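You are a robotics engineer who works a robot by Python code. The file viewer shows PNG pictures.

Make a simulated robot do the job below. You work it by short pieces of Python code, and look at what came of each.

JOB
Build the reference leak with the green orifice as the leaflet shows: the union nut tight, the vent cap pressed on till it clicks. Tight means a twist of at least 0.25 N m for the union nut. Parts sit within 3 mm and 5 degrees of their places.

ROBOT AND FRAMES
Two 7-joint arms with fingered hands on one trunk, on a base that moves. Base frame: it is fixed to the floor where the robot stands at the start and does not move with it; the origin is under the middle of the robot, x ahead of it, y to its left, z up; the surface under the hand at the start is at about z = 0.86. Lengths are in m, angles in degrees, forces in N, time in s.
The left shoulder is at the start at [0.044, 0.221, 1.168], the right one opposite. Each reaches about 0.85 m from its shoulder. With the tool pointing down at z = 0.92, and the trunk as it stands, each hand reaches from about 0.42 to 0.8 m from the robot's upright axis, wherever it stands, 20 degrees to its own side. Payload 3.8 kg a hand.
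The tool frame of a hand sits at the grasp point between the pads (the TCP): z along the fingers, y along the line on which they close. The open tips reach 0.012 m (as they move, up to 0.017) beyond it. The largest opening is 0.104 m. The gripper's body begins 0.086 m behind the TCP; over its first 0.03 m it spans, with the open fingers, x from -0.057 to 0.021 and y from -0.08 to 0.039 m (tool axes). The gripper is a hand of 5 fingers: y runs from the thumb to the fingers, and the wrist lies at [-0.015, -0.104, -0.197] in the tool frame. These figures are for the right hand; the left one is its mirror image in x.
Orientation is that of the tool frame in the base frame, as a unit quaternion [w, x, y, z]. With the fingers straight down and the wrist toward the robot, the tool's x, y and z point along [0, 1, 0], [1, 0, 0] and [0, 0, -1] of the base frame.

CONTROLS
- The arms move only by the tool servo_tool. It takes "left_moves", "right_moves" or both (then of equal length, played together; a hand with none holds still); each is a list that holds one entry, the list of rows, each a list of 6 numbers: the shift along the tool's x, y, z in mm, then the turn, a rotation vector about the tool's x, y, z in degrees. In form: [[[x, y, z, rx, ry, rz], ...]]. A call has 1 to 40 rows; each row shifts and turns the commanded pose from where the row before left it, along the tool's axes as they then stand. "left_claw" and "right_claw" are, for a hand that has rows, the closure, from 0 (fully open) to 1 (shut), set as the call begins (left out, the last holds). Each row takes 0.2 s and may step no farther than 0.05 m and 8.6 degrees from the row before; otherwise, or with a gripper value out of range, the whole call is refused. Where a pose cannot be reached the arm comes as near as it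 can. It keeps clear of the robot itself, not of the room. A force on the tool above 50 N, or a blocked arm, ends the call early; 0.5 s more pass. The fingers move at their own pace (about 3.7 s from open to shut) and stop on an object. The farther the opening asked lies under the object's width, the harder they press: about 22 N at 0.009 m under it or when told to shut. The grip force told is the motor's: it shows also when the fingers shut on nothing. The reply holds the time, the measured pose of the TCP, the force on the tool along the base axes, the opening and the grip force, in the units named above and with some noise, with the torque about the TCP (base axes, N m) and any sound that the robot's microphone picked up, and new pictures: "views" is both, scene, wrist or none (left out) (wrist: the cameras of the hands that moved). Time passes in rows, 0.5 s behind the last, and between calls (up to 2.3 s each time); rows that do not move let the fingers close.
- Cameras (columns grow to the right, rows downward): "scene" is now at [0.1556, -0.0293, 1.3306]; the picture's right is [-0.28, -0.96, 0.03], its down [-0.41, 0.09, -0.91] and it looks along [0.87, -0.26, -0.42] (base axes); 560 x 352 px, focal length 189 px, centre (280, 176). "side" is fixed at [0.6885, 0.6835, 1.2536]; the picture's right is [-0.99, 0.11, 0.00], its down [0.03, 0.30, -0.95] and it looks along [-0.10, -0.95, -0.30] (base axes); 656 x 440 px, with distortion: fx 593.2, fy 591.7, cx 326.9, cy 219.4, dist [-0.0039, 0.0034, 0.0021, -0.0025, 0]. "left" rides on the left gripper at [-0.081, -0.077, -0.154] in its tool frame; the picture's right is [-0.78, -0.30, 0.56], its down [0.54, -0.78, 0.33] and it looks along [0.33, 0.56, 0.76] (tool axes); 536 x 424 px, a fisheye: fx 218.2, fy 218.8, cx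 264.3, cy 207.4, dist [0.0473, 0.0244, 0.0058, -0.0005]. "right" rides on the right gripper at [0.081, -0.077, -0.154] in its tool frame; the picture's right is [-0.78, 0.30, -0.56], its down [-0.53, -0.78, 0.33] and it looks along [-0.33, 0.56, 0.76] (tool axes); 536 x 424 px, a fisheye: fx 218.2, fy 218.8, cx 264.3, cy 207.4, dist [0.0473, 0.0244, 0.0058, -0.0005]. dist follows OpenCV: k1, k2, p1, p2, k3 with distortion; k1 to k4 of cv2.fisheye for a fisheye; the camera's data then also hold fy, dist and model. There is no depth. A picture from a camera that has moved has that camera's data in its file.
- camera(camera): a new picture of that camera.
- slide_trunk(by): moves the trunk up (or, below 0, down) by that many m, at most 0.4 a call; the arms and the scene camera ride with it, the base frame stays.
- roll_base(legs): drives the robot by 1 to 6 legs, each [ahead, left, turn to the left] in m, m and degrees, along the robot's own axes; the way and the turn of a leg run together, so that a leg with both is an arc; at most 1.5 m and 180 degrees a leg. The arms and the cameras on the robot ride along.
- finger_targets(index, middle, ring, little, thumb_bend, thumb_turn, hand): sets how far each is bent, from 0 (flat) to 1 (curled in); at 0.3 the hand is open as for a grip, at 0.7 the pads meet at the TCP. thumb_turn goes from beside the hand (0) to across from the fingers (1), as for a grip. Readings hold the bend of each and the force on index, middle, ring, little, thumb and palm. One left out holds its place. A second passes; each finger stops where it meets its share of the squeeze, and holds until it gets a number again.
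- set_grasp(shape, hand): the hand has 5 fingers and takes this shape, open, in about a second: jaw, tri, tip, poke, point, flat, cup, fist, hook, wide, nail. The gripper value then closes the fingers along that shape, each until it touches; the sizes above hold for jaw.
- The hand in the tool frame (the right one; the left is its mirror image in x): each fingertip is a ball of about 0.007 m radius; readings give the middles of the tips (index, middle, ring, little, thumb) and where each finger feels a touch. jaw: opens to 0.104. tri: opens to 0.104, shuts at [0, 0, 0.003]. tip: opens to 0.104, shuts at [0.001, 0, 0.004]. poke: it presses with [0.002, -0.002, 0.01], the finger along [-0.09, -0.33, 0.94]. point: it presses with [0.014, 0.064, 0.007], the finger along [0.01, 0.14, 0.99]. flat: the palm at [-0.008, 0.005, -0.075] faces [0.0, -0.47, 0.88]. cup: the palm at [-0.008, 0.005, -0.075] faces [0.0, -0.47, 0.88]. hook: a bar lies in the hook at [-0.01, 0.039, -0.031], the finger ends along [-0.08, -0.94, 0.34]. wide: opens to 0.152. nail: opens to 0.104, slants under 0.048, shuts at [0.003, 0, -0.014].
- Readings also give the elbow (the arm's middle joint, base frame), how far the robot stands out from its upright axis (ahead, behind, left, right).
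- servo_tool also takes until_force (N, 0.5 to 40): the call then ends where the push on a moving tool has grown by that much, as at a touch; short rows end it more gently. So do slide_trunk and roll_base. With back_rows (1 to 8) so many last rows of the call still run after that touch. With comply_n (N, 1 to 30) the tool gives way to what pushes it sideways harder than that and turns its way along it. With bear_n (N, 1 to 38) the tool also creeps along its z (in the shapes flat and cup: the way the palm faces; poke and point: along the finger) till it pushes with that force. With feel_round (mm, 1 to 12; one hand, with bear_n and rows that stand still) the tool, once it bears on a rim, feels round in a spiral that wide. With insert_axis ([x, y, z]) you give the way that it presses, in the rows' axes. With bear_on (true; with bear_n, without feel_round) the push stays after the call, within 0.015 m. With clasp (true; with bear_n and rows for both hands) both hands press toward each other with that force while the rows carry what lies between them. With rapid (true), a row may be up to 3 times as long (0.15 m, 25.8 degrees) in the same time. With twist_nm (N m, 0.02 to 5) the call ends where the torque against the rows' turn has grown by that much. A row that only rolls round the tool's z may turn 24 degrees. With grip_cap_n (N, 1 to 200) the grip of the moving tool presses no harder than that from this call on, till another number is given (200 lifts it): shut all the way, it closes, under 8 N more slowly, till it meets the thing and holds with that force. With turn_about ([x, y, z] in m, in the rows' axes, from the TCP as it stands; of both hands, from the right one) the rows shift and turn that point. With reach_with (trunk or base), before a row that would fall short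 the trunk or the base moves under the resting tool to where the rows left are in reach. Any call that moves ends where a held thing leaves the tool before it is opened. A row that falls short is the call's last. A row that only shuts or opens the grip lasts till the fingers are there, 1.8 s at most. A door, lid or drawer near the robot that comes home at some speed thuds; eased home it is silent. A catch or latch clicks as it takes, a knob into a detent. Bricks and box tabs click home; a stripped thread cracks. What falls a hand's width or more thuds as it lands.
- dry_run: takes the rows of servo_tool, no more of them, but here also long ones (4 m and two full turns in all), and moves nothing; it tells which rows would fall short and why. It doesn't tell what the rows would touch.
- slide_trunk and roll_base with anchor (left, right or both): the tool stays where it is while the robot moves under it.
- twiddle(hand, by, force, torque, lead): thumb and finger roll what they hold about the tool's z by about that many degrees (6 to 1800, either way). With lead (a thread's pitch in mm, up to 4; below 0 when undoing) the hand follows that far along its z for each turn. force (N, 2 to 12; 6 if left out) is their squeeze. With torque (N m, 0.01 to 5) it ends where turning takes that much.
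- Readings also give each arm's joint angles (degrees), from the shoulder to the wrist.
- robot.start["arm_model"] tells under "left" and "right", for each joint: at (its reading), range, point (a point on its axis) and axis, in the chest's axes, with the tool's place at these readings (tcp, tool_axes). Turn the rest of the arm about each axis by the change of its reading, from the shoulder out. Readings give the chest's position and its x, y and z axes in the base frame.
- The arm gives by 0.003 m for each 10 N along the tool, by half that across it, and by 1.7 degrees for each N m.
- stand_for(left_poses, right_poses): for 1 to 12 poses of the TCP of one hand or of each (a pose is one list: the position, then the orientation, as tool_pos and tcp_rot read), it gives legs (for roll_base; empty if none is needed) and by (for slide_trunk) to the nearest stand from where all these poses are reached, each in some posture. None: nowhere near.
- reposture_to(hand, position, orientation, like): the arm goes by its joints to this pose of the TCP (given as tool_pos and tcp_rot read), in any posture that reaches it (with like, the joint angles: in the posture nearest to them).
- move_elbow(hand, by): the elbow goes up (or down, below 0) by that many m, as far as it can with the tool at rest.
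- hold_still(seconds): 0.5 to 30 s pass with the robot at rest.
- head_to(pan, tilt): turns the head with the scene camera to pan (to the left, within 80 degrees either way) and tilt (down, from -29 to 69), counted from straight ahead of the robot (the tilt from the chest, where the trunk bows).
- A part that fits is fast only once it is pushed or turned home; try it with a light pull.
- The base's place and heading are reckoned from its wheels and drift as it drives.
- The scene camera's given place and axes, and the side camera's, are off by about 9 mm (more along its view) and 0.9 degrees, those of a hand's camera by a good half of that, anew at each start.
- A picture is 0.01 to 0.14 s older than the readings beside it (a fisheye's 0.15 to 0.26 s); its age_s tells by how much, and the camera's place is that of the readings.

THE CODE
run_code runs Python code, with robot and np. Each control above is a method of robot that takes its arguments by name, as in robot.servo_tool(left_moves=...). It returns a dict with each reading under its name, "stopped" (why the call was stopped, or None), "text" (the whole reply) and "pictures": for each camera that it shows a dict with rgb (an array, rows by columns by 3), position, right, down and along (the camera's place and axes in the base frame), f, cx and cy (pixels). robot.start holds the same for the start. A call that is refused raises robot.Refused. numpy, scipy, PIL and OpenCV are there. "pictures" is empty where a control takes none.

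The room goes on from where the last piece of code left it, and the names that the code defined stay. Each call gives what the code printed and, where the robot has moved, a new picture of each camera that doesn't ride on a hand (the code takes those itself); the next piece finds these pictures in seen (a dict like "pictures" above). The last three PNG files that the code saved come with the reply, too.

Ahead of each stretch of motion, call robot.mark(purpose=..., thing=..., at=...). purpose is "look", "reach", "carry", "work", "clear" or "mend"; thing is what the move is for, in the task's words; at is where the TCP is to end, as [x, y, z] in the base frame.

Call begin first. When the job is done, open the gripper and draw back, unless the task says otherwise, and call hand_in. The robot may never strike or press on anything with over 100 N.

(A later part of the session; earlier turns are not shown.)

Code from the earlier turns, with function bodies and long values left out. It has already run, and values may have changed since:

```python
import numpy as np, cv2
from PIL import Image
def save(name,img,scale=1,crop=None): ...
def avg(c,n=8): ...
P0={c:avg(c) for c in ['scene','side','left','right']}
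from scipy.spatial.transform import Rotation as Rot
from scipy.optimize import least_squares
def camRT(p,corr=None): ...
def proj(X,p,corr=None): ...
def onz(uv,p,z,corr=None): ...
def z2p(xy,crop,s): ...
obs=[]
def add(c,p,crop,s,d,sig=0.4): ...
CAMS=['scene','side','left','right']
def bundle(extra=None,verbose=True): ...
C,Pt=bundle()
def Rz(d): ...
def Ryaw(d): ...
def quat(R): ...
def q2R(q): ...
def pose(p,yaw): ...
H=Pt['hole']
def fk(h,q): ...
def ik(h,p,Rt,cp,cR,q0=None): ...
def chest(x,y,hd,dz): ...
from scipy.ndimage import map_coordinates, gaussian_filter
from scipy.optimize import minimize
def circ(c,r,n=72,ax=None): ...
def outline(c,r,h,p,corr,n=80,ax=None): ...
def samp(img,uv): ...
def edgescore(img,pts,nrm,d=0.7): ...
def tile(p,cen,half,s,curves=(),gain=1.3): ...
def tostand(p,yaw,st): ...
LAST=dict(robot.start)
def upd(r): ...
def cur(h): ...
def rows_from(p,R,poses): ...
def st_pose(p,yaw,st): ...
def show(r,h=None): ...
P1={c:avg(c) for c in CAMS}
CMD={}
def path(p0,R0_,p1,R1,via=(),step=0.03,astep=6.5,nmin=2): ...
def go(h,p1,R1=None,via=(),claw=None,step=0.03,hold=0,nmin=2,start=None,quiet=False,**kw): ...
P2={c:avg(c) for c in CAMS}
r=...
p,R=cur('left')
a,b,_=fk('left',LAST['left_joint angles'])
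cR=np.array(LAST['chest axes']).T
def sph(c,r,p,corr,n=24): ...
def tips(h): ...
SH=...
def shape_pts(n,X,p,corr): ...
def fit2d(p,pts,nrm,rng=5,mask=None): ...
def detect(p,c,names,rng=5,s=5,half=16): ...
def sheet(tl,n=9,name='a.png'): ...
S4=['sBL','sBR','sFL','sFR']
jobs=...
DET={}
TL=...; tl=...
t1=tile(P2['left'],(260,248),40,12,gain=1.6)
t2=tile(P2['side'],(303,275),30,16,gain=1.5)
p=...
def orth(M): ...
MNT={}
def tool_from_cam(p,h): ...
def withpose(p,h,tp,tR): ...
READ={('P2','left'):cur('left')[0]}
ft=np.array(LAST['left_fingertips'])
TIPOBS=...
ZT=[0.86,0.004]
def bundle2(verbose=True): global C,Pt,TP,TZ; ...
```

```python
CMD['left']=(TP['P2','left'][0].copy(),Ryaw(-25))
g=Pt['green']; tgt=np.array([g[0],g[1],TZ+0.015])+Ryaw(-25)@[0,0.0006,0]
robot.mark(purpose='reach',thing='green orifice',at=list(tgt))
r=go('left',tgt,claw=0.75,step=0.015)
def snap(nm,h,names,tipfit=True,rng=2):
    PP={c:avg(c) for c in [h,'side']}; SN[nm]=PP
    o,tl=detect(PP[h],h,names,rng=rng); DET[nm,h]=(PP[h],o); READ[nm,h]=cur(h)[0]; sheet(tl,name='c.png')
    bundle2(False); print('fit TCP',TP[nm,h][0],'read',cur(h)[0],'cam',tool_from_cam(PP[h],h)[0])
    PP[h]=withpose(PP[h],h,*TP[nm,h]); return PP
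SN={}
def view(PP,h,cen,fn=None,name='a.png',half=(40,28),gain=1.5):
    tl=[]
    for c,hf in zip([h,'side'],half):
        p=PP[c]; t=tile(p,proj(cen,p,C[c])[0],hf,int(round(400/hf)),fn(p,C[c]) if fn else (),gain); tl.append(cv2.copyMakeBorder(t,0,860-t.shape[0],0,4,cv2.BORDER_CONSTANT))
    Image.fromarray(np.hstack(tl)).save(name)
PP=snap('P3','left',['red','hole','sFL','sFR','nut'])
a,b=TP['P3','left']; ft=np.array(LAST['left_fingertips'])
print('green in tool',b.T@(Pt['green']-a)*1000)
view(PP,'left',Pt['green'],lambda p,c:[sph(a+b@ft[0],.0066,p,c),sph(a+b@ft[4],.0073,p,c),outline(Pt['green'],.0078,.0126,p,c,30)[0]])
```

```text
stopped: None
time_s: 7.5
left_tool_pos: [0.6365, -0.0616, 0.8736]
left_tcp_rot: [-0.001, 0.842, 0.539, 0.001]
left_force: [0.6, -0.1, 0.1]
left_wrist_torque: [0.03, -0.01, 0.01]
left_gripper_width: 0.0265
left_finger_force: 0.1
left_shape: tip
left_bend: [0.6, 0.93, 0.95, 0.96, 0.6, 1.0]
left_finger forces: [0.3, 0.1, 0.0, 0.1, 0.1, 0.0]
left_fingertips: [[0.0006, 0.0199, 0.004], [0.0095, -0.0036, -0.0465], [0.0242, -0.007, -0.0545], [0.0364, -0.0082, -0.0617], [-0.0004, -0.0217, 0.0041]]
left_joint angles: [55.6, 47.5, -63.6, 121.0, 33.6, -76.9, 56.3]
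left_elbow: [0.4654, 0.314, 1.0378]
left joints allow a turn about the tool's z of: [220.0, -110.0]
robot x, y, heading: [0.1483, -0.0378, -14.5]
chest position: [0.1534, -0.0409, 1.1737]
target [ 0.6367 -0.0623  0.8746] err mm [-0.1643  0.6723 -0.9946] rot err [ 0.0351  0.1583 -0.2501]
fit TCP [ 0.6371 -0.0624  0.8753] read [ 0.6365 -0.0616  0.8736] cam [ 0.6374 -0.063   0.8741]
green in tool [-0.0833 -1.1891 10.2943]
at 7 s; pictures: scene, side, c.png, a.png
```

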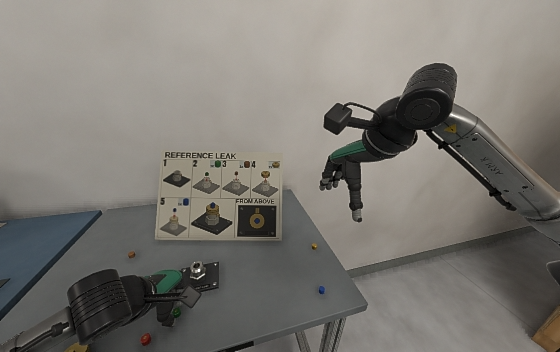

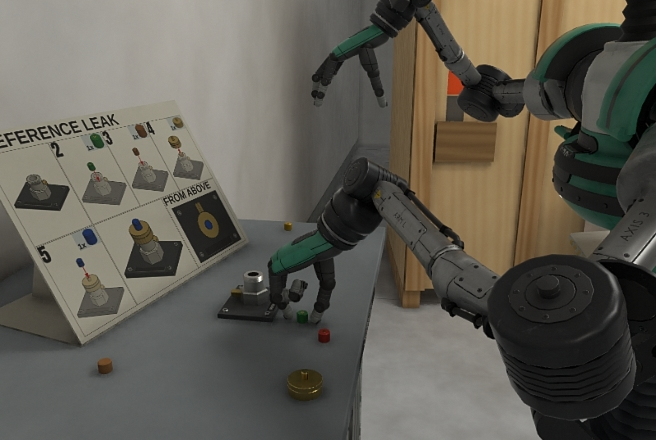

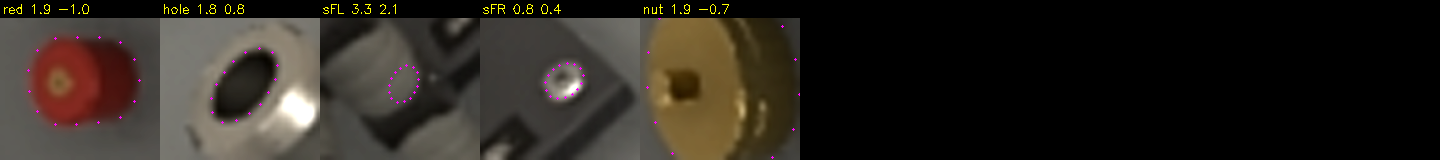

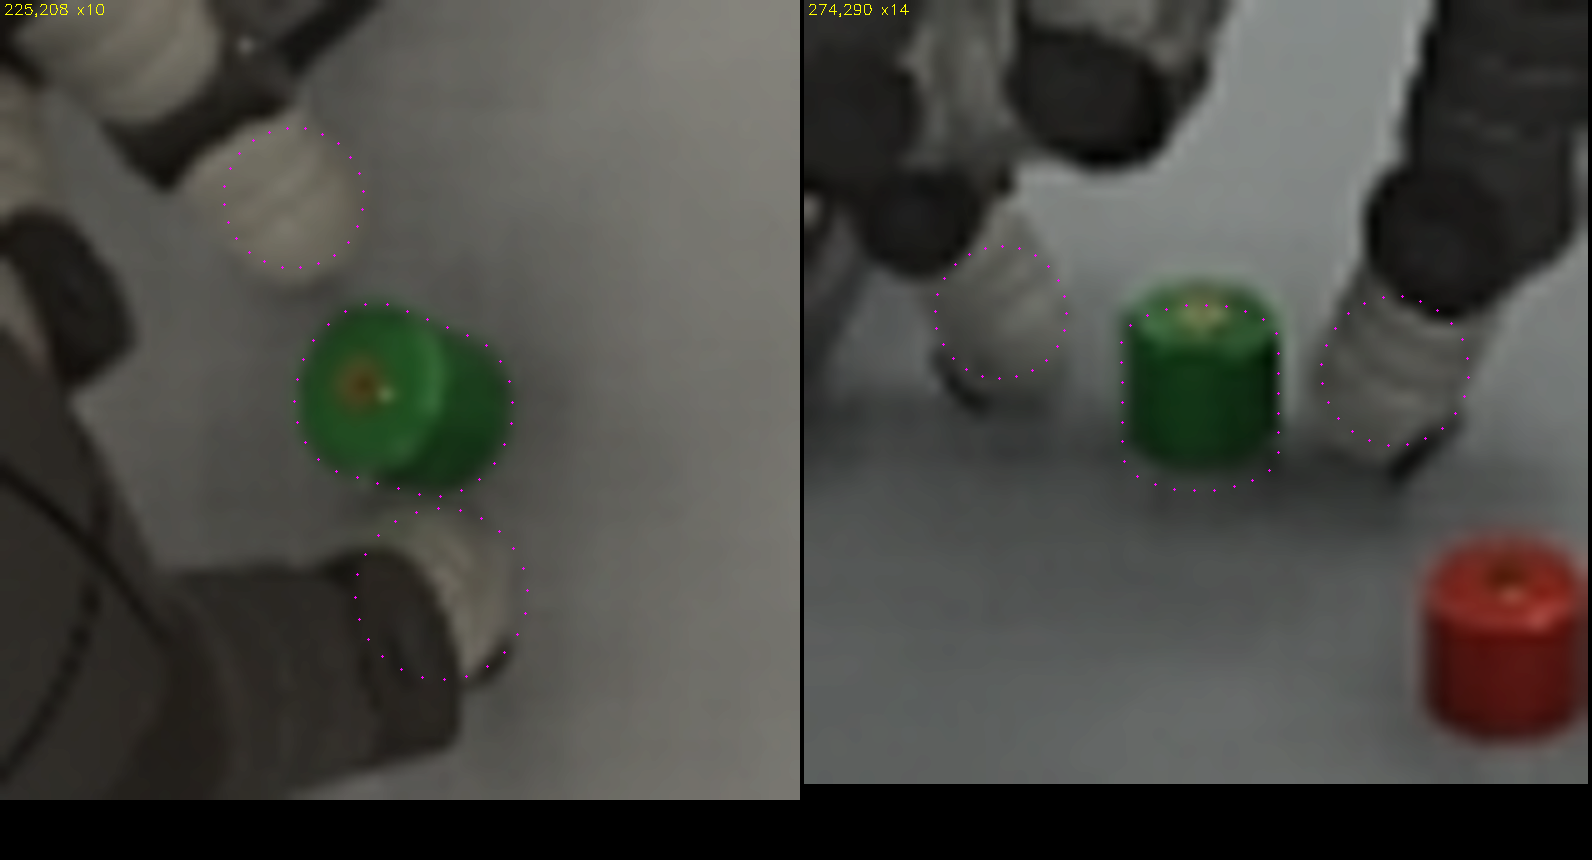

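```python
DET['P3','left'][1].pop('sFL'); DET['P3','left'][1].pop('sFR')
o,tl=detect(PP['left'],'left',['green'],rng=2); DET['P3','left'][1].update(o)
p3=DET['P3','left'][0]
TIPOBS+=[('P3','left','left',p3,ft[0],z2p((293,213),(225,208),10)),('P3','left','left',p3,ft[4],z2p((432,590),(225,208),10)),
('P3','left','side',PP['side'],ft[0],z2p((201,326),(274,290),14)),('P3','left','side',PP['side'],ft[4],z2p((587,384),(274,290),14))]
bundle2()
print({k:v for k,v in PP['side'].items() if k!='rgb'})
PP['left']=withpose(PP['left'],'left',*TP['P3','left']); a,b=TP['P3','left']
print('green in tool',b.T@(Pt['green']-a)*1000)
view(PP,'left',Pt['green'],lambda p,c:[sph(a+b@ft[0],.0066,p,c),sph(a+b@ft[4],.0073,p,c),outline(Pt['green'],.0078,.0126,p,c,30)[0]])
```

```text
cost 49.26293242363927 232 odo [ 0.0004 -0.0015 -0.0054] table 0.8587251651686967 0.0008004507115832642
scene [ 6.2973 -1.7483 14.0374] [0.0451 0.1351 0.2821]
side [-0.0651 -0.198  -1.9278] [-0.4407  0.5574 -0.0174]
left [ 3.2233  2.0647 -4.3315] [0.0559 0.7838 0.0274]
right [1.1436 3.2639 3.3367] [ 0.1179  0.7805 -0.0196]
('P0', 'left') [0.533  0.1473 1.1612] [0.0202 0.6413 0.113 ] [ 0.0115 -0.0013  0.0395]
('P0', 'right') [ 0.4515 -0.2507  1.1268] [-0.8999 -0.2151  0.164 ] [-0.0141  0.0023  0.0065]
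('P1', 'left') [ 0.7034 -0.0296  1.1611] [ 0.296  -0.5842 -1.46  ] [-0.0469 -0.002  -0.008 ]
('P1', 'right') [ 0.5247 -0.3954  1.1273] [ 0.7004 -0.1392 -0.2418] [-0.0183 -0.0386 -0.0044]
('P2', 'left') [ 0.6342 -0.0628  0.9326] [-0.3135  0.4304 -0.3204] [-0.0086  0.0281 -0.0421]
('P3', 'left') [ 0.6372 -0.0623  0.8749] [-0.1983  0.7146  0.7951] [ 0.0233 -0.0136 -0.005 ]
blue [ 0.513  -0.3835  0.8654] [1.1102 1.1163 0.8647]
brown [0.8803 0.0388 0.8649] [1.2059 0.9121 0.8671]
green [ 0.6356 -0.0624  0.8653] [0.5995 0.5427 0.7945]
hole [ 0.7032 -0.1209  0.9086] [0.6449 0.5721 0.7669]
nut [0.6444 0.1057 0.8662] [0.8622 0.786  0.7997]
red [ 0.6107 -0.0056  0.8651] [0.6437 0.6088 0.7895]
sBL [ 0.7435 -0.0894  0.8679] [0.7794 0.6829 0.954 ]
sBR [ 0.722  -0.1688  0.8677] [0.8559 0.6956 1.1597]
sFL [ 0.6839 -0.0731  0.8679] [0.6533 0.5735 0.8316]
sFR [ 0.6622 -0.1525  0.8679] [0.6253 0.6068 0.8514]
yellow [ 0.637  -0.4625  0.8649] [1.1445 1.4313 0.8781]
   ('P2', 'left', 'tip', array([0.2085, 0.0066]))
   ('P2', 'left', 'tip', array([-0.6476, -0.1191]))
   ('P2', 'side', 'tip', array([0.4897, 0.5912]))
   ('P2', 'side', 'tip', array([0.2944, 0.3967]))
   ('P3', 'left', 'tip', array([-0.1664, -1.3408]))
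   ('P3', 'left', 'tip', array([0.6007, 0.4326]))
   ('P3', 'side', 'tip', array([-0.3673, -0.2724]))
   ('P3', 'side', 'tip', array([ 0.2248, -0.2576]))
{'position': array([0.6885, 0.6835, 1.2536]), 'right': array([-0.9943,  0.1062,  0.    ]), 'down': array([ 0.0321,  0.3   , -0.9534]), 'along': array([-0.1013, -0.948 , -0.3018]), 'f': 593.2, 'cx': 326.9, 'cy': 219.4, 'fy': 591.7, 'dist': array([-0.0039,  0.0034,  0.0021, -0.0025,  0.    ]), 'model': 'radial', 'age_s': 0.112}
green in tool [-0.777  -1.453   9.6111]
at 7 s; pictures: a.png
```

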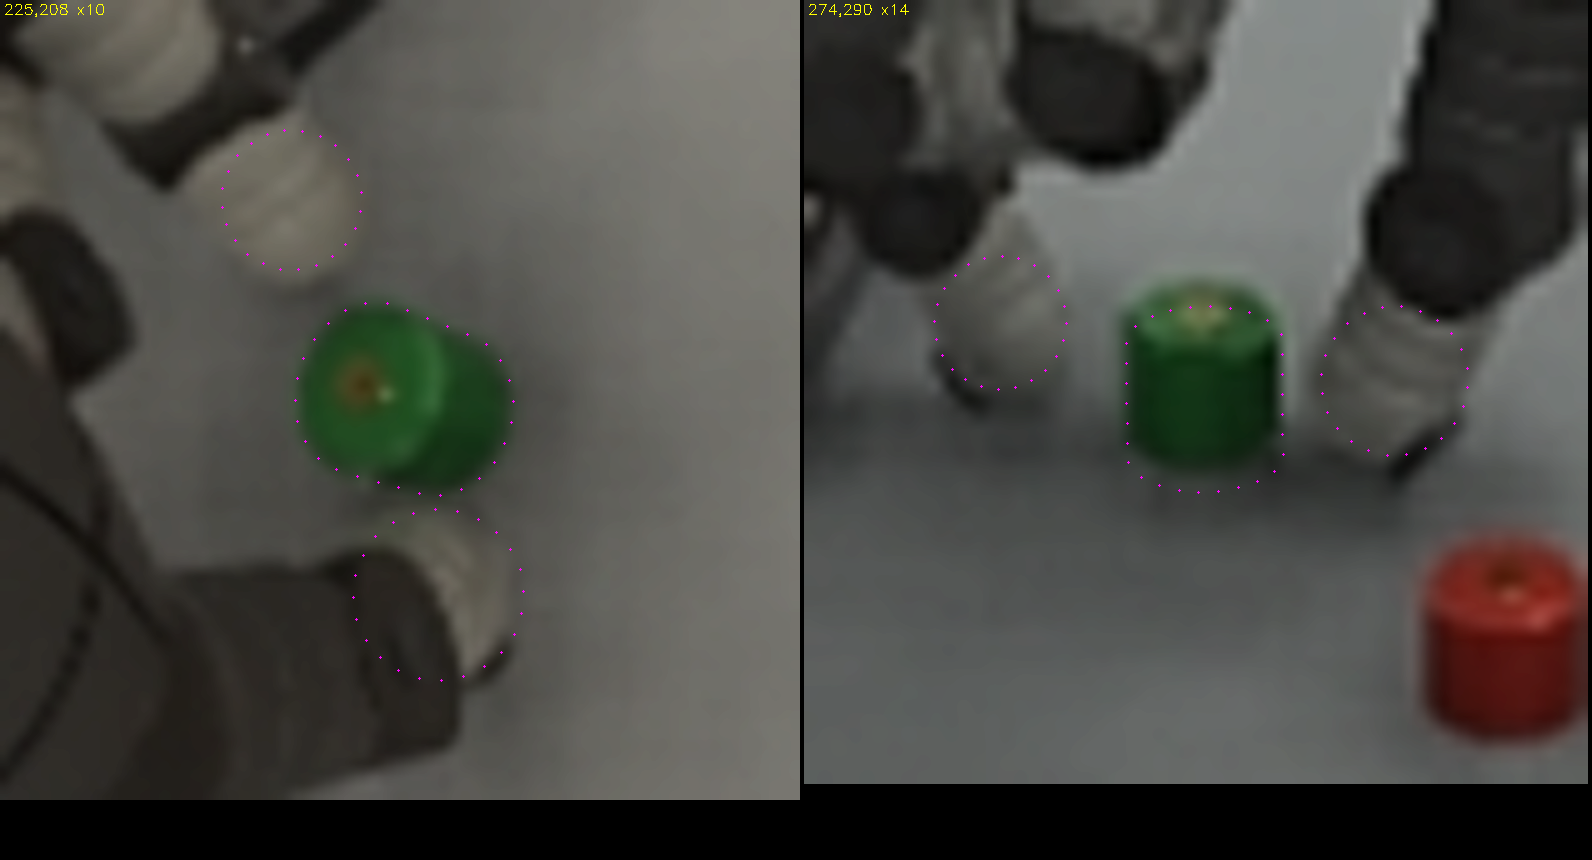

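```python
DET['S0','side']=DET.pop(('P0','side'))
bundle2()
PP['left']=withpose(PP['left'],'left',*TP['P3','left']); a,b=TP['P3','left']
print('green in tool',b.T@(Pt['green']-a)*1000)
view(PP,'left',Pt['green'],lambda p,c:[sph(a+b@ft[0],.0066,p,c),sph(a+b@ft[4],.0073,p,c),outline(Pt['green'],.0078,.0126,p,c,30)[0]])
```

```text
cost 50.567333783315476 232 odo [ 0.0014 -0.0015 -0.006 ] table 0.8598318740059441 0.0007096484201950373
scene [ 7.6368 -2.5773 12.5171] [0.1328 0.1247 0.3062]
side [ 3.8972 -0.8296 -8.2017] [-0.4637  0.3121 -0.1826]
left [ 3.2474  1.669  -5.9389] [0.1382 0.7229 0.0153]
right [2.5574 3.5838 1.9981] [0.1371 0.8437 0.0088]
('P0', 'left') [0.5331 0.1473 1.1613] [0.1739 0.587  0.1762] [ 0.003  -0.0154  0.0482]
('P0', 'right') [ 0.4517 -0.2507  1.1267] [-0.7021 -0.2069  0.1403] [-0.0137 -0.0032 -0.0051]
('P1', 'left') [ 0.7032 -0.0295  1.1615] [ 0.0935 -0.5232 -1.0888] [-0.0527  0.0198 -0.001 ]
('P1', 'right') [ 0.5245 -0.3955  1.1274] [ 0.5263 -0.1805 -0.1521] [-0.011  -0.0358  0.0073]
('P2', 'left') [ 0.6342 -0.0629  0.9325] [-0.3353  0.3744 -0.4242] [-0.0073  0.007  -0.0408]
('P3', 'left') [ 0.6373 -0.0624  0.8747] [-0.1218  0.6505  0.6006] [ 0.0301 -0.016  -0.0193]
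blue [ 0.5125 -0.3847  0.8665] [1.2241 1.43   0.7763]
brown [0.8807 0.0385 0.866 ] [1.2024 1.0208 0.7773]
green [ 0.6353 -0.063   0.8664] [0.5531 0.5441 0.7071]
hole [ 0.7031 -0.1216  0.9097] [0.6644 0.6206 0.6919]
nut [0.6441 0.1054 0.8673] [0.7252 0.7646 0.7198]
red [ 0.6104 -0.0061  0.8662] [0.5603 0.5689 0.7011]
sBL [ 0.7435 -0.0901  0.869 ] [0.7909 0.7205 0.8809]
sBR [ 0.7219 -0.1696  0.8688] [0.9247 0.7725 1.0985]
sFL [ 0.6837 -0.0737  0.869 ] [0.6243 0.5961 0.7547]
sFR [ 0.662  -0.1533  0.869 ] [0.666  0.6786 0.7658]
yellow [ 0.6367 -0.4639  0.866 ] [1.3536 1.7133 0.7937]
   ('P2', 'left', 'tip', array([0.4774, 0.6053]))
   ('P2', 'left', 'tip', array([-0.5295,  0.1014]))
   ('P2', 'side', 'tip', array([0.3113, 0.2714]))
   ('P2', 'side', 'tip', array([-0.2264,  0.1699]))
   ('P3', 'left', 'tip', array([ 0.0954, -0.7677]))
   ('P3', 'left', 'tip', array([0.7284, 0.6966]))
   ('P3', 'side', 'tip', array([-0.6851, -0.8284]))
   ('P3', 'side', 'tip', array([-0.3706, -0.7462]))
green in tool [-1.4184 -1.5573  8.3056]
at 7 s; pictures: a.png
```

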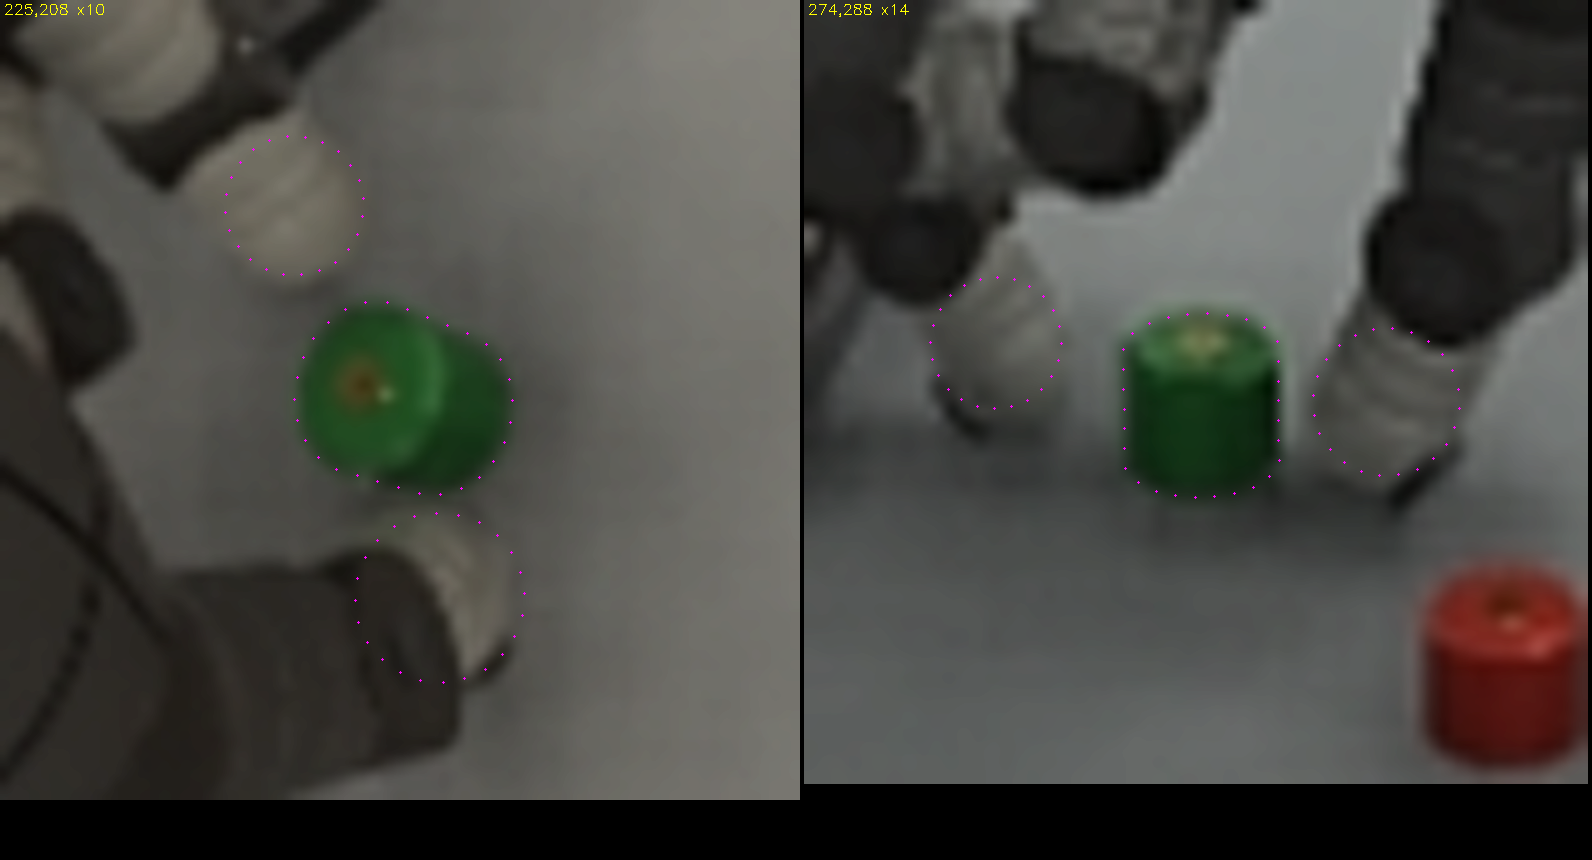

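```python
def tri(PP,h,uvh,uvs):
    s=least_squares(lambda X:np.r_[proj(X,PP[h],C[h])[0]-uvh,proj(X,PP['side'],C['side'])[0]-uvs],cur(h)[0],x_scale=.01); return s.x,s.fun
i,e1=tri(PP,'left',z2p((293,213),(225,208),10),z2p((201,326),(274,290),14))
t,e2=tri(PP,'left',z2p((432,590),(225,208),10),z2p((587,384),(274,290),14))
g=Pt['green']; print(b.T@(i-g)*1000,e1,b.T@(t-g)*1000,e2)
```

```text
[ 2.5484 20.7637 -3.8057] [ 0.181   0.2498 -0.3674 -0.2759] [  1.5031 -19.6409  -3.8414] [ 0.3303  0.4671 -0.8252 -0.4153]
at 7 s; pictures: none, as the robot has not moved
```

```python
p0,R_=CMD['left']; tgt=p0+R_@np.array([-1.8,-0.4,-0.8])/1000
robot.mark(purpose='reach',thing='green orifice',at=list(tgt))
r=go('left',tgt,claw=1.0,grip_cap_n=6,nmin=1,hold=6)
PP=snap('P4','left',['red','hole','nut'])
a,b=TP['P4','left']; ft=np.array(LAST['left_fingertips'])
view(PP,'left',Pt['green'],lambda p,c:[sph(a+b@ft[0],.0066,p,c),sph(a+b@ft[4],.0073,p,c),outline(Pt['green'],.0078,.0126,p,c,30)[0]])
```

```text
stopped: None
time_s: 9.3
left_tool_pos: [0.6375, -0.063, 0.8723]
left_tcp_rot: [-0.001, 0.842, 0.539, 0.001]
left_force: [0.9, -0.3, 0.1]
left_mean force: [-0.04, -0.29, 0.02]
left_wrist_torque: [0.0, -0.01, 0.01]
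left_gripper_width: 0.0115
left_finger_force: 6.2
left_shape: tip
left_bend: [0.65, 0.98, 1.0, 1.0, 0.64, 1.0]
left_finger forces: [5.3, 0.0, 0.1, 0.0, 5.3, 0.0]
left_fingertips: [[-0.0017, 0.0126, 0.0043], [0.0086, -0.0034, -0.0547], [0.0249, -0.0063, -0.0626], [0.0359, -0.0071, -0.0684], [-0.0004, -0.0143, 0.0026]]
left_touch: [[-0.0013, 0.0066, 0.004], -, -, -, [-0.0004, -0.0087, 0.0029]]
left_joint angles: [55.7, 47.2, -63.7, 121.0, 33.5, -77.2, 56.4]
left_elbow: [0.4675, 0.3074, 1.0354]
left joints allow a turn about the tool's z of: [220.0, -110.0]
robot x, y, heading: [0.1483, -0.0378, -14.5]
chest position: [0.1533, -0.041, 1.1737]
target [ 0.6355 -0.0637  0.8754] err mm [ 1.959   0.7346 -3.0946] rot err [ 0.0351  0.1583 -0.2501]
fit TCP [ 0.6367 -0.0639  0.8725] read [ 0.6375 -0.063   0.8723] cam [ 0.6365 -0.0638  0.8738]
at 9 s; pictures: scene, side, c.png, a.png
```

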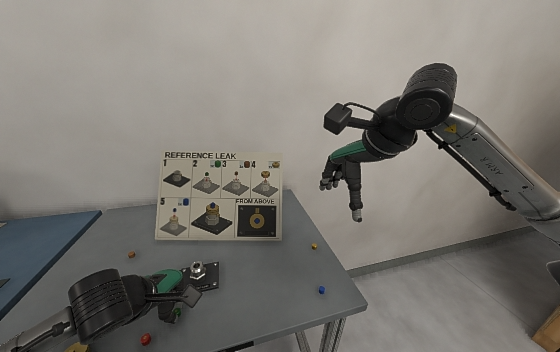

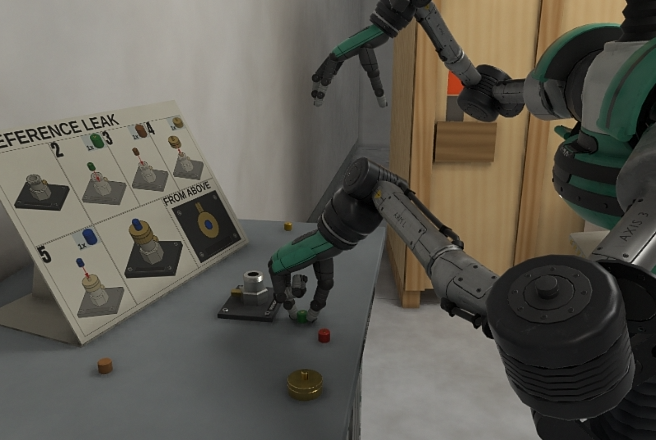

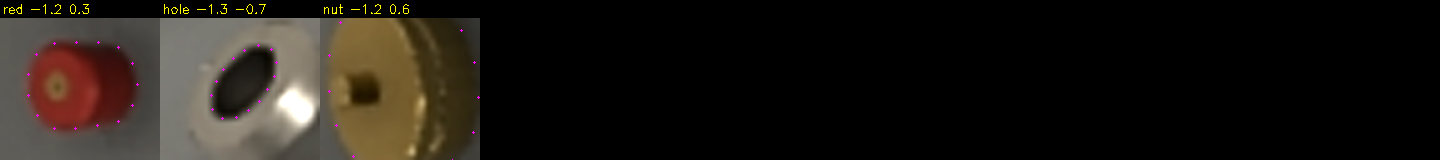

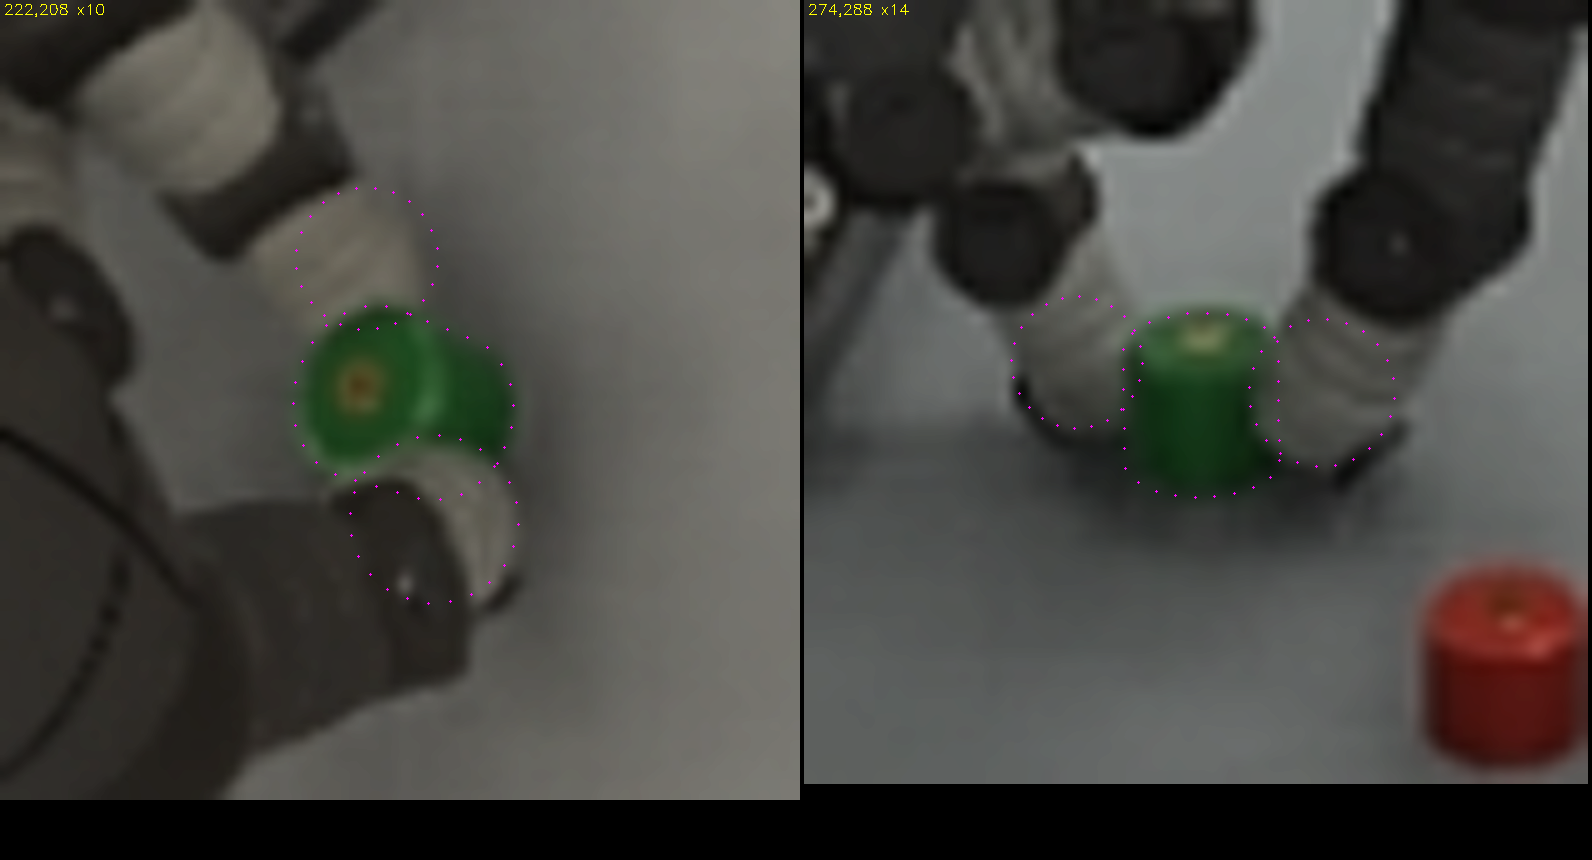

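```python
def shift(p1,p2,box,init=(0,0)):
    x0,y0,x1,y1=box; g1=gaussian_filter(p1['rgb'].astype(float),(.7,.7,0)); g2=gaussian_filter(p2['rgb'].astype(float),(.7,.7,0))
    uv=np.stack(np.meshgrid(np.arange(x0,x1),np.arange(y0,y1)),-1).reshape(-1,2).astype(float); A=samp(g1,uv)
    s=least_squares(lambda s:(samp(g2,uv+s[:2])*s[2]-A).ravel(),[init[0]+.1,init[1]+.1,1],diff_step=None,loss='soft_l1',f_scale=4); return s.x
print('hand back in side',shift(SN['P3']['side'],SN['P4']['side'],(285,205,350,260)))
print('red in hand cam',DET['P4','left'][1]['red']-DET['P3','left'][1]['red'],'hole',DET['P4','left'][1]['hole']-DET['P3','left'][1]['hole'],'nut',DET['P4','left'][1]['nut']-DET['P3','left'][1]['nut'])
print('green in tool',b.T@(Pt['green']-a)*1000, TP['P3','left'][0],TP['P4','left'][0],Pt['green'],Pt['hole'])
save('a.png',PP['left']['rgb'],2)
```

```text
hand back in side [ 0.2319 -0.275   1.0028]
red in hand cam [-3.2865  0.841 ] hole [-3.1336 -0.5378] nut [-2.9044  0.6722]
green in tool [ 0.3515 -1.6566  5.6979] [ 0.6373 -0.0622  0.8751] [ 0.6367 -0.0639  0.8725] [ 0.6353 -0.0628  0.8668] [ 0.703  -0.1213  0.9101]
at 9 s; pictures: a.png
```

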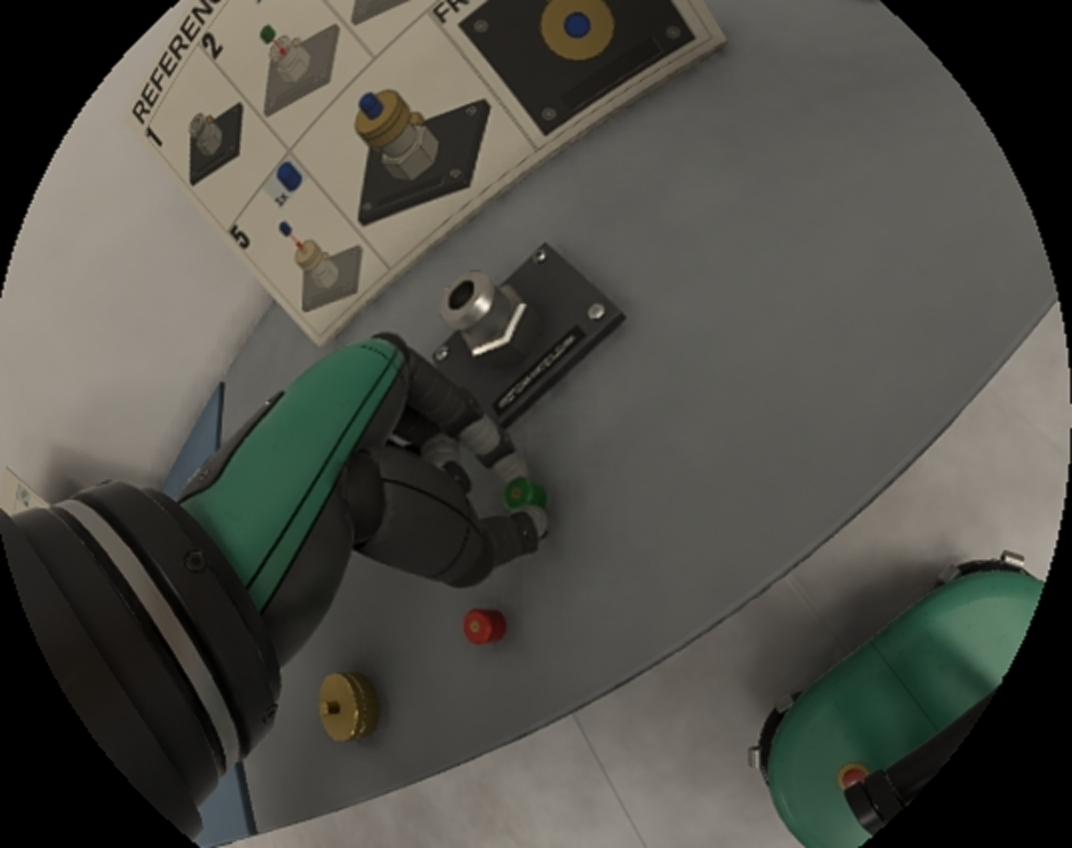

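```python
p0,R_=CMD['left']; d=Pt['hole']-Pt['green']
tgt=p0+d+[0,0,0.0063+0.006]
robot.mark(purpose='carry',thing='green orifice',at=list(tgt))
r=go('left',tgt,via=[p0+[0,0,0.085],tgt+[0,0,0.025]],step=0.02,hold=2)
PP={c:avg(c) for c in ['left','side']}; SN['P5']=PP; READ['P5','left']=cur('left')[0]
G=Pt['hole']+[0,0,.0123]
view(PP,'left',G,lambda p,c:[outline(G,.0078,.0126,p,c,30)[0],proj(circ(Pt['hole'],.0083,24),p,c),proj(circ(Pt['hole'],.0145,36),p,c)])
```

```text
stopped: None
time_s: 12.0
left_tool_pos: [0.7037, -0.1216, 0.9295]
left_tcp_rot: [-0.001, 0.842, 0.539, 0.001]
left_force: [0.0, -0.1, 0.0]
left_mean force: [0.33, -0.21, 0.14]
left_wrist_torque: [0.04, 0.01, 0.05]
left_gripper_width: 0.0115
left_finger_force: 6.2
left_shape: tip
left_bend: [0.65, 1.0, 1.0, 1.0, 0.64, 1.0]
left_finger forces: [5.0, 0.0, 0.0, 0.1, 5.2, 0.0]
left_fingertips: [[-0.0017, 0.0126, 0.0043], [0.0082, -0.0016, -0.0593], [0.0246, -0.004, -0.0646], [0.0361, -0.0046, -0.0693], [-0.0004, -0.0143, 0.0026]]
left_touch: [[-0.0003, 0.0064, 0.0041], -, -, -, [-0.0003, -0.0088, 0.0026]]
left_joint angles: [67.1, 32.9, -61.8, 102.9, 39.5, -80.9, 49.0]
left_elbow: [0.5076, 0.2379, 1.0509]
left joints allow a turn about the tool's z of: [140.0, -140.0]
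robot x, y, heading: [0.1483, -0.0378, -14.5]
chest position: [0.1534, -0.0411, 1.1733]
target [ 0.7032 -0.1222  0.9309] err mm [ 0.4636  0.6178 -1.441 ] rot err [ 0.0351  0.1583 -0.2501]
at 12 s; pictures: scene, side, a.png
```

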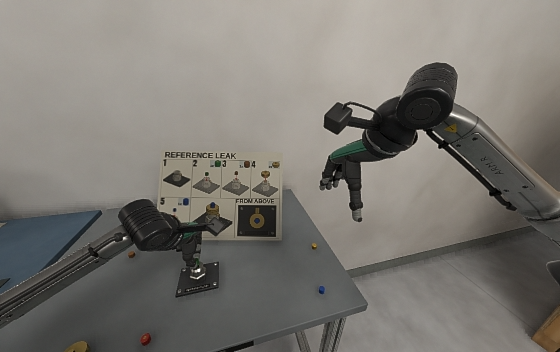

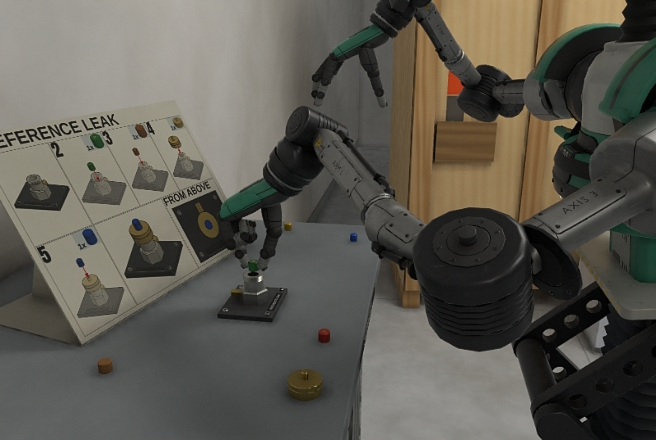

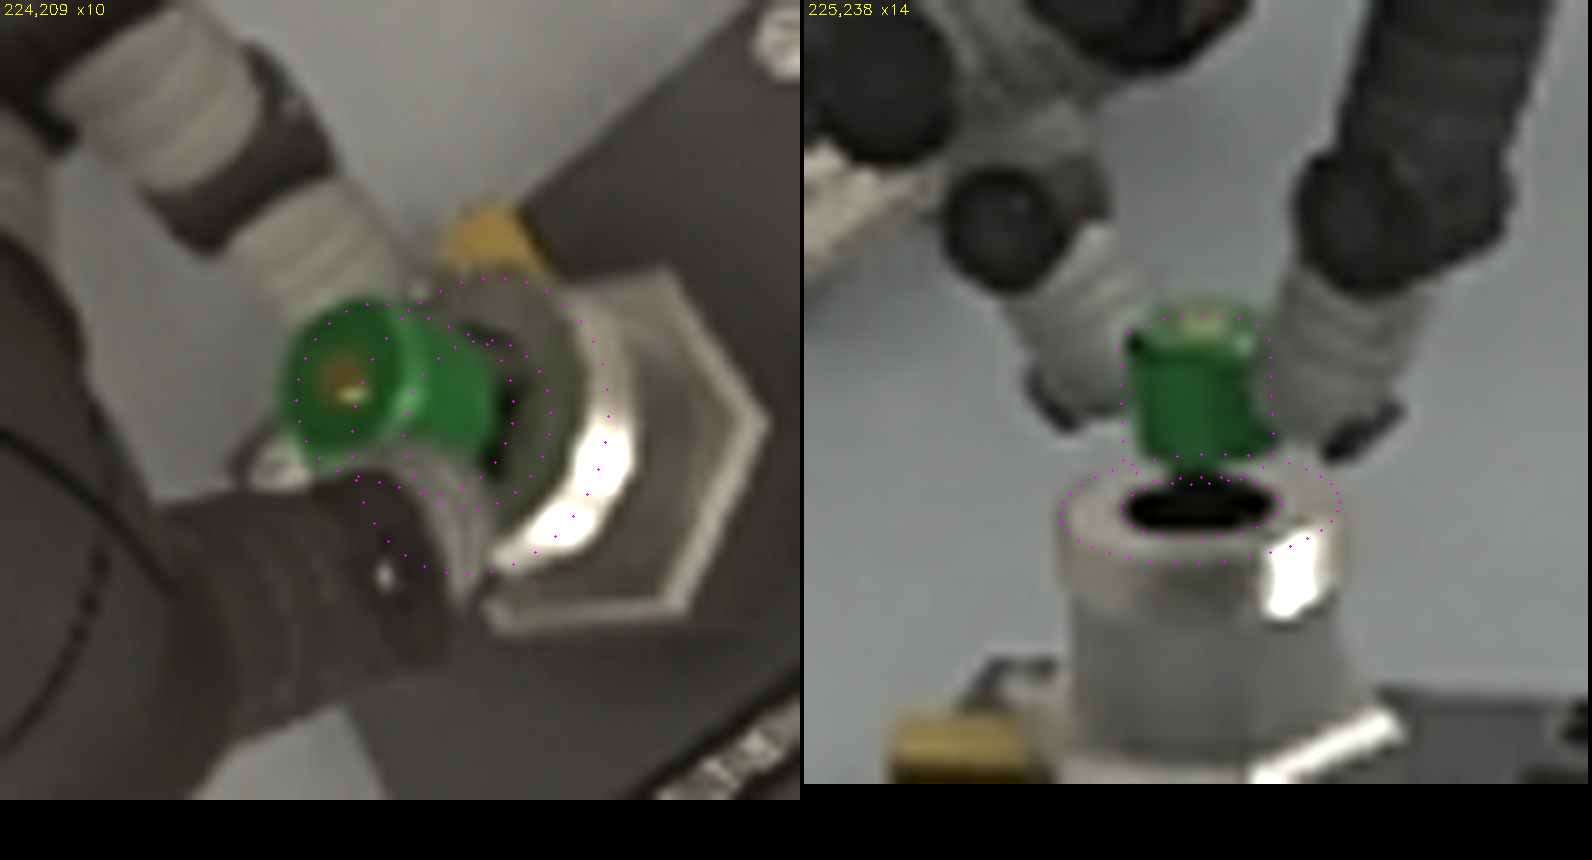

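```python
import inspect
LOOSE={('P1','left'):(.0015,.25),('P1','right'):(.0015,.25),('P2','left'):(np.array([.0012,.0012,.004]),.25),('P3','left'):(np.array([.0008,.0008,.003]),.1)}
TIPOBS=[t for t in TIPOBS if t[2]!='side']
HELD={}  # (snapshot,hand): (pixel in hand cam, pixel in side)
def bundle2(verbose=True):
    global C,Pt,TP,TZ
    names=sorted({k for v in DET.values() for k in v[1]}); keys=[k for k in DET if k[1] in('left','right')]
    x0=np.concatenate([np.concatenate([C[c] for c in CAMS]),np.zeros(3),[0.86],np.zeros(6*len(keys))]+[Pt[n] for n in names]); o=28+6*len(keys)
    base={k:tool_from_cam(DET[k][0],k[1]) for k in keys}
    def unpack(x): return {c:x[6*i:6*i+6] for i,c in enumerate(CAMS)},x[24:27],x[27],{k:x[28+6*i:34+6*i] for i,k in enumerate(keys)},{n:x[o+3*i:o+3+3*i] for i,n in enumerate(names)}
    def tp(k,D): return base[k][0]+D[k][:3],Rot.from_rotvec(D[k][3:]).as_matrix()@base[k][1]
    def res(x,lab=None):
        Cc,od,tz,D,P=unpack(x); r=[]
        for k,(p,d) in DET.items():
            if not d: continue
            if k in D: p=withpose(p,k[1],*tp(k,D))
            X=np.array([P[n] for n in d])
            if k[0]=='P0': X=X@Rz(np.degrees(od[2])).T+[od[0],od[1],0]
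            e=proj(X,p,Cc[k[1]])-np.array(list(d.values())); r+=list(e.ravel()/.25)
            if lab is not None: lab+=[(k,n,v) for n,v in zip(d,e) if abs(v).max()>.55]
        for sn,h,c,p,X,uv in TIPOBS:
            a,b=tp((sn,h),D)
            if c==h: p=withpose(p,h,a,b)
            e=proj(a+b@X,p,Cc[c])[0]-uv; r+=list(e/.8)
            if lab is not None: lab.append((sn,c,'tip',e))
        for c in CAMS:
            f=1 if c in('scene','side') else .55
            r+=list(Cc[c][:3]/(np.array([.0045,.0045,.008])*f)); r+=list(Cc[c][3:]/(np.radians(.55)*f))
        r+=list(od/[.004,.004,.01]); r.append((tz-ZT[0])/ZT[1])
        for k in keys:
            sp,sr=LOOSE.get(k,(.0009,.1))
            r+=list(D[k][:3]/sp); r+=list(D[k][3:]/np.radians(sr))
            if k in READ and k not in LOOSE: r+=list((tp(k,D)[0]-READ[k])/.0015)
        for n in names:
            if n in SH and SH[n][0]=='cyl': r.append((P[n][2]-SH[n][2]/2-tz)/.0004)
        return np.array(r)
    s=least_squares(res,x0,x_scale=0.01,loss='soft_l1',f_scale=1.5,max_nfev=25); C,od,TZ,D,P=unpack(s.x); Pt.update(P)
    TP={k:tp(k,D) for k in keys}
    if verbose:
        print('cost',s.cost,len(s.fun),'odo',od,'table',TZ)
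        for c in CAMS: print(c,C[c][:3]*1000,np.degrees(C[c][3:]))
        for k in keys: print(k,TP[k][0],D[k][:3]*1000,np.degrees(D[k][3:]))
        for n in names: print(n,Pt[n])
        lab=[]; res(s.x,lab)
        for l in lab: print('  ',l)
o,tl=detect(PP['left'],'left',['sBR','sFR','red','yellow','blue','nut'],rng=3); DET['P5','left']=(PP['left'],o); sheet(tl,name='c.png')
def topdot(p,guess,rad):
    img=p['rgb'].astype(float); y,x=np.mgrid[:img.shape[0],:img.shape[1]]; c=np.array(guess,float)
    for i in range(4):
        m=np.hypot(x-c[0],y-c[1])<rad; v=(img[...,0]/(img[...,1]+1))[m]; w=np.clip(v-np.percentile(v,45),0,None); c=np.array([(x[m]*w).sum(),(y[m]*w).sum()])/w.sum()
    return c
print(topdot(SN['P4']['left'],z2p((360,386),(222,208),10),4.5),topdot(PP['left'],z2p((342,380),(224,209),10),4.5))
print('part shift in hand cam',shift(SN['P4']['left'],PP['left'],(253,240,268,253)))
print('part shift in side',shift(SN['P4']['side'],PP['side'],(297,310,308,322),init=(-49,-51)))
print('thumb shift in side',shift(SN['P4']['side'],PP['side'],(308,290,328,312),init=(-50,-51)))
bundle2()
```

```text
[257.4666 246.2264] [257.8727 246.5811]
part shift in hand cam [0.3798 0.2949 0.8542]
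part shift in side [-48.9469 -52.       0.6957]
thumb shift in side [-50.4061 -52.124    0.9811]
cost 50.743784473010976 254 odo [ 0.0002 -0.0006 -0.0056] table 0.8596486379728596
scene [ 5.1039 -3.3454 15.7907] [-0.0255  0.1404  0.1977]
side [ 3.5227  1.2776 -2.8954] [-0.4088  0.2484 -0.1501]
left [ 2.8123  2.4479 -3.08  ] [0.148  0.8674 0.0149]
right [2.1386 1.3625 3.8771] [ 0.0605  0.6451 -0.1309]
('P0', 'left') [0.5334 0.1475 1.1613] [0.5022 0.8307 0.1509] [ 0.0005 -0.0128  0.0676]
('P0', 'right') [ 0.4519 -0.2507  1.1268] [-0.5218 -0.2578  0.2145] [-0.0286 -0.0185 -0.0007]
('P1', 'left') [ 0.7041 -0.0294  1.161 ] [ 0.9522 -0.4422 -1.5922] [-0.0865  0.0748  0.0321]
('P1', 'right') [ 0.5256 -0.3959  1.1268] [ 1.6063 -0.5678 -0.692 ] [ 0.001  -0.0237  0.0396]
('P2', 'left') [ 0.6345 -0.0629  0.9337] [0.0191 0.2945 0.705 ] [-0.0063 -0.0647 -0.0446]
('P3', 'left') [ 0.6373 -0.0628  0.8767] [-0.0658  0.2715  2.6196] [ 0.0084  0.0041 -0.008 ]
('P4', 'left') [ 0.6369 -0.0642  0.8736] [ 0.4215 -0.3756 -0.1292] [-0.0049 -0.0043 -0.0327]
('P5', 'left') [ 0.7036 -0.1217  0.9304] [-1.1799  0.3736 -0.5376] [-0.0144  0.02   -0.0451]
blue [ 0.5154 -0.3839  0.866 ]
brown [0.8801 0.0383 0.8658]
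green [ 0.6365 -0.0627  0.8662]
hole [ 0.7039 -0.121   0.9094]
nut [0.6453 0.1048 0.8671]
red [ 0.6117 -0.006   0.8662]
sBL [ 0.744  -0.0896  0.8689]
sBR [ 0.7227 -0.1689  0.8686]
sFL [ 0.6847 -0.0734  0.8688]
sFR [ 0.663  -0.1525  0.8688]
yellow [ 0.6378 -0.4621  0.866 ]
   (('P5', 'left'), 'blue', array([0.6248, 0.2529]))
   ('P2', 'left', 'tip', array([0.2667, 0.0517]))
   ('P2', 'left', 'tip', array([-0.4256,  0.2271]))
   ('P3', 'left', 'tip', array([-0.099 , -1.2758]))
   ('P3', 'left', 'tip', array([0.8102, 0.7439]))
at 12 s; pictures: c.png
```

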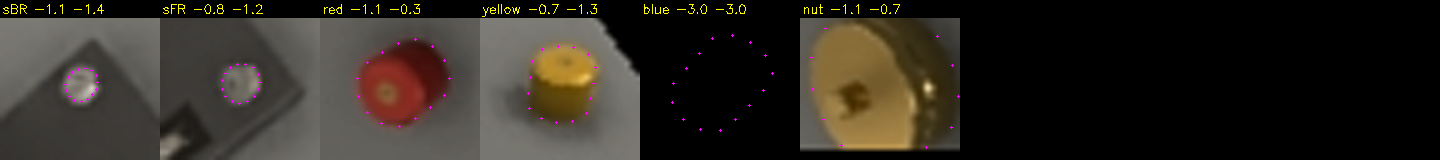

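```python
DET['P5','left'][1].pop('blue')
for n in S4: SH[n]=('circ',.0045,0)
o,tl=detect(PP['left'],'left',['sBR','sFR'],rng=3); DET['P5','left'][1].update(o)
bundle2(False)
PQ=dict(PP); PQ['left']=withpose(PP['left'],'left',*TP['P5','left'])
a4,b4=TP['P4','left']; a5,b5=TP['P5','left']; gin=b4.T@(Pt['green']-a4); G=a5+b5@gin
print('in tool',gin*1000,'G-hole',(G-Pt['hole'])*1000)
def greenness(p):
    im=p['rgb'].astype(float); v=(im[...,1]-.5*(im[...,0]+im[...,2]))/(im.sum(2)+30); return np.repeat(np.clip(v,0,.13)[...,None]*500,3,2)
ims={c:greenness(PQ[c]) for c in PQ}
f=lambda x:-sum(np.sqrt(edgescore(ims[c],*outline(G+x/1e3,.0078,.0126,PQ[c],C[c]),1)).mean()+np.sqrt(edgescore(PQ[c]['rgb'].astype(float),*outline(G+x/1e3,.0078,.0126,PQ[c],C[c]),.8)).mean() for c in PQ)
s=minimize(f,np.zeros(3),method='Nelder-Mead',options=dict(initial_simplex=np.vstack([np.zeros(3),np.eye(3)*.5]))); G2=G+s.x/1e3; print('edge fit',(G2-Pt['hole'])*1000)
X,e=tri(PQ,'left',np.array([257.7,246.4]),z2p((396,326),(225,238),14)); print('dot',(X-Pt['hole'])*1000,e)
P4q=dict(SN['P4']); P4q['left']=withpose(P4q['left'],'left',a4,b4)
X,e=tri(P4q,'left',np.array([257.47,246.2]),z2p((399,339),(274,288),14)); print('dot on table',(X-Pt['green'])*1000,e)
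view(PQ,'left',G,lambda p,c:[outline(G2,.0078,.0126,p,c,30)[0],proj(circ(Pt['hole'],.0083,24),p,c),proj(circ(Pt['hole'],.0135,36),p,c)],half=(28,20))
```

```text
in tool [ 1.1566 -1.0777  7.1741] G-hole [-0.6751  0.617  13.5707]
edge fit [-1.0639  0.0671 13.2854]
dot [-0.7679  0.4583 20.4718] [-0.0329 -0.0362  0.068   0.0437]
dot on table [-0.1763 -0.2134  7.2526] [ 0.0569  0.0796 -0.1318 -0.0845]
at 12 s; pictures: a.png
```

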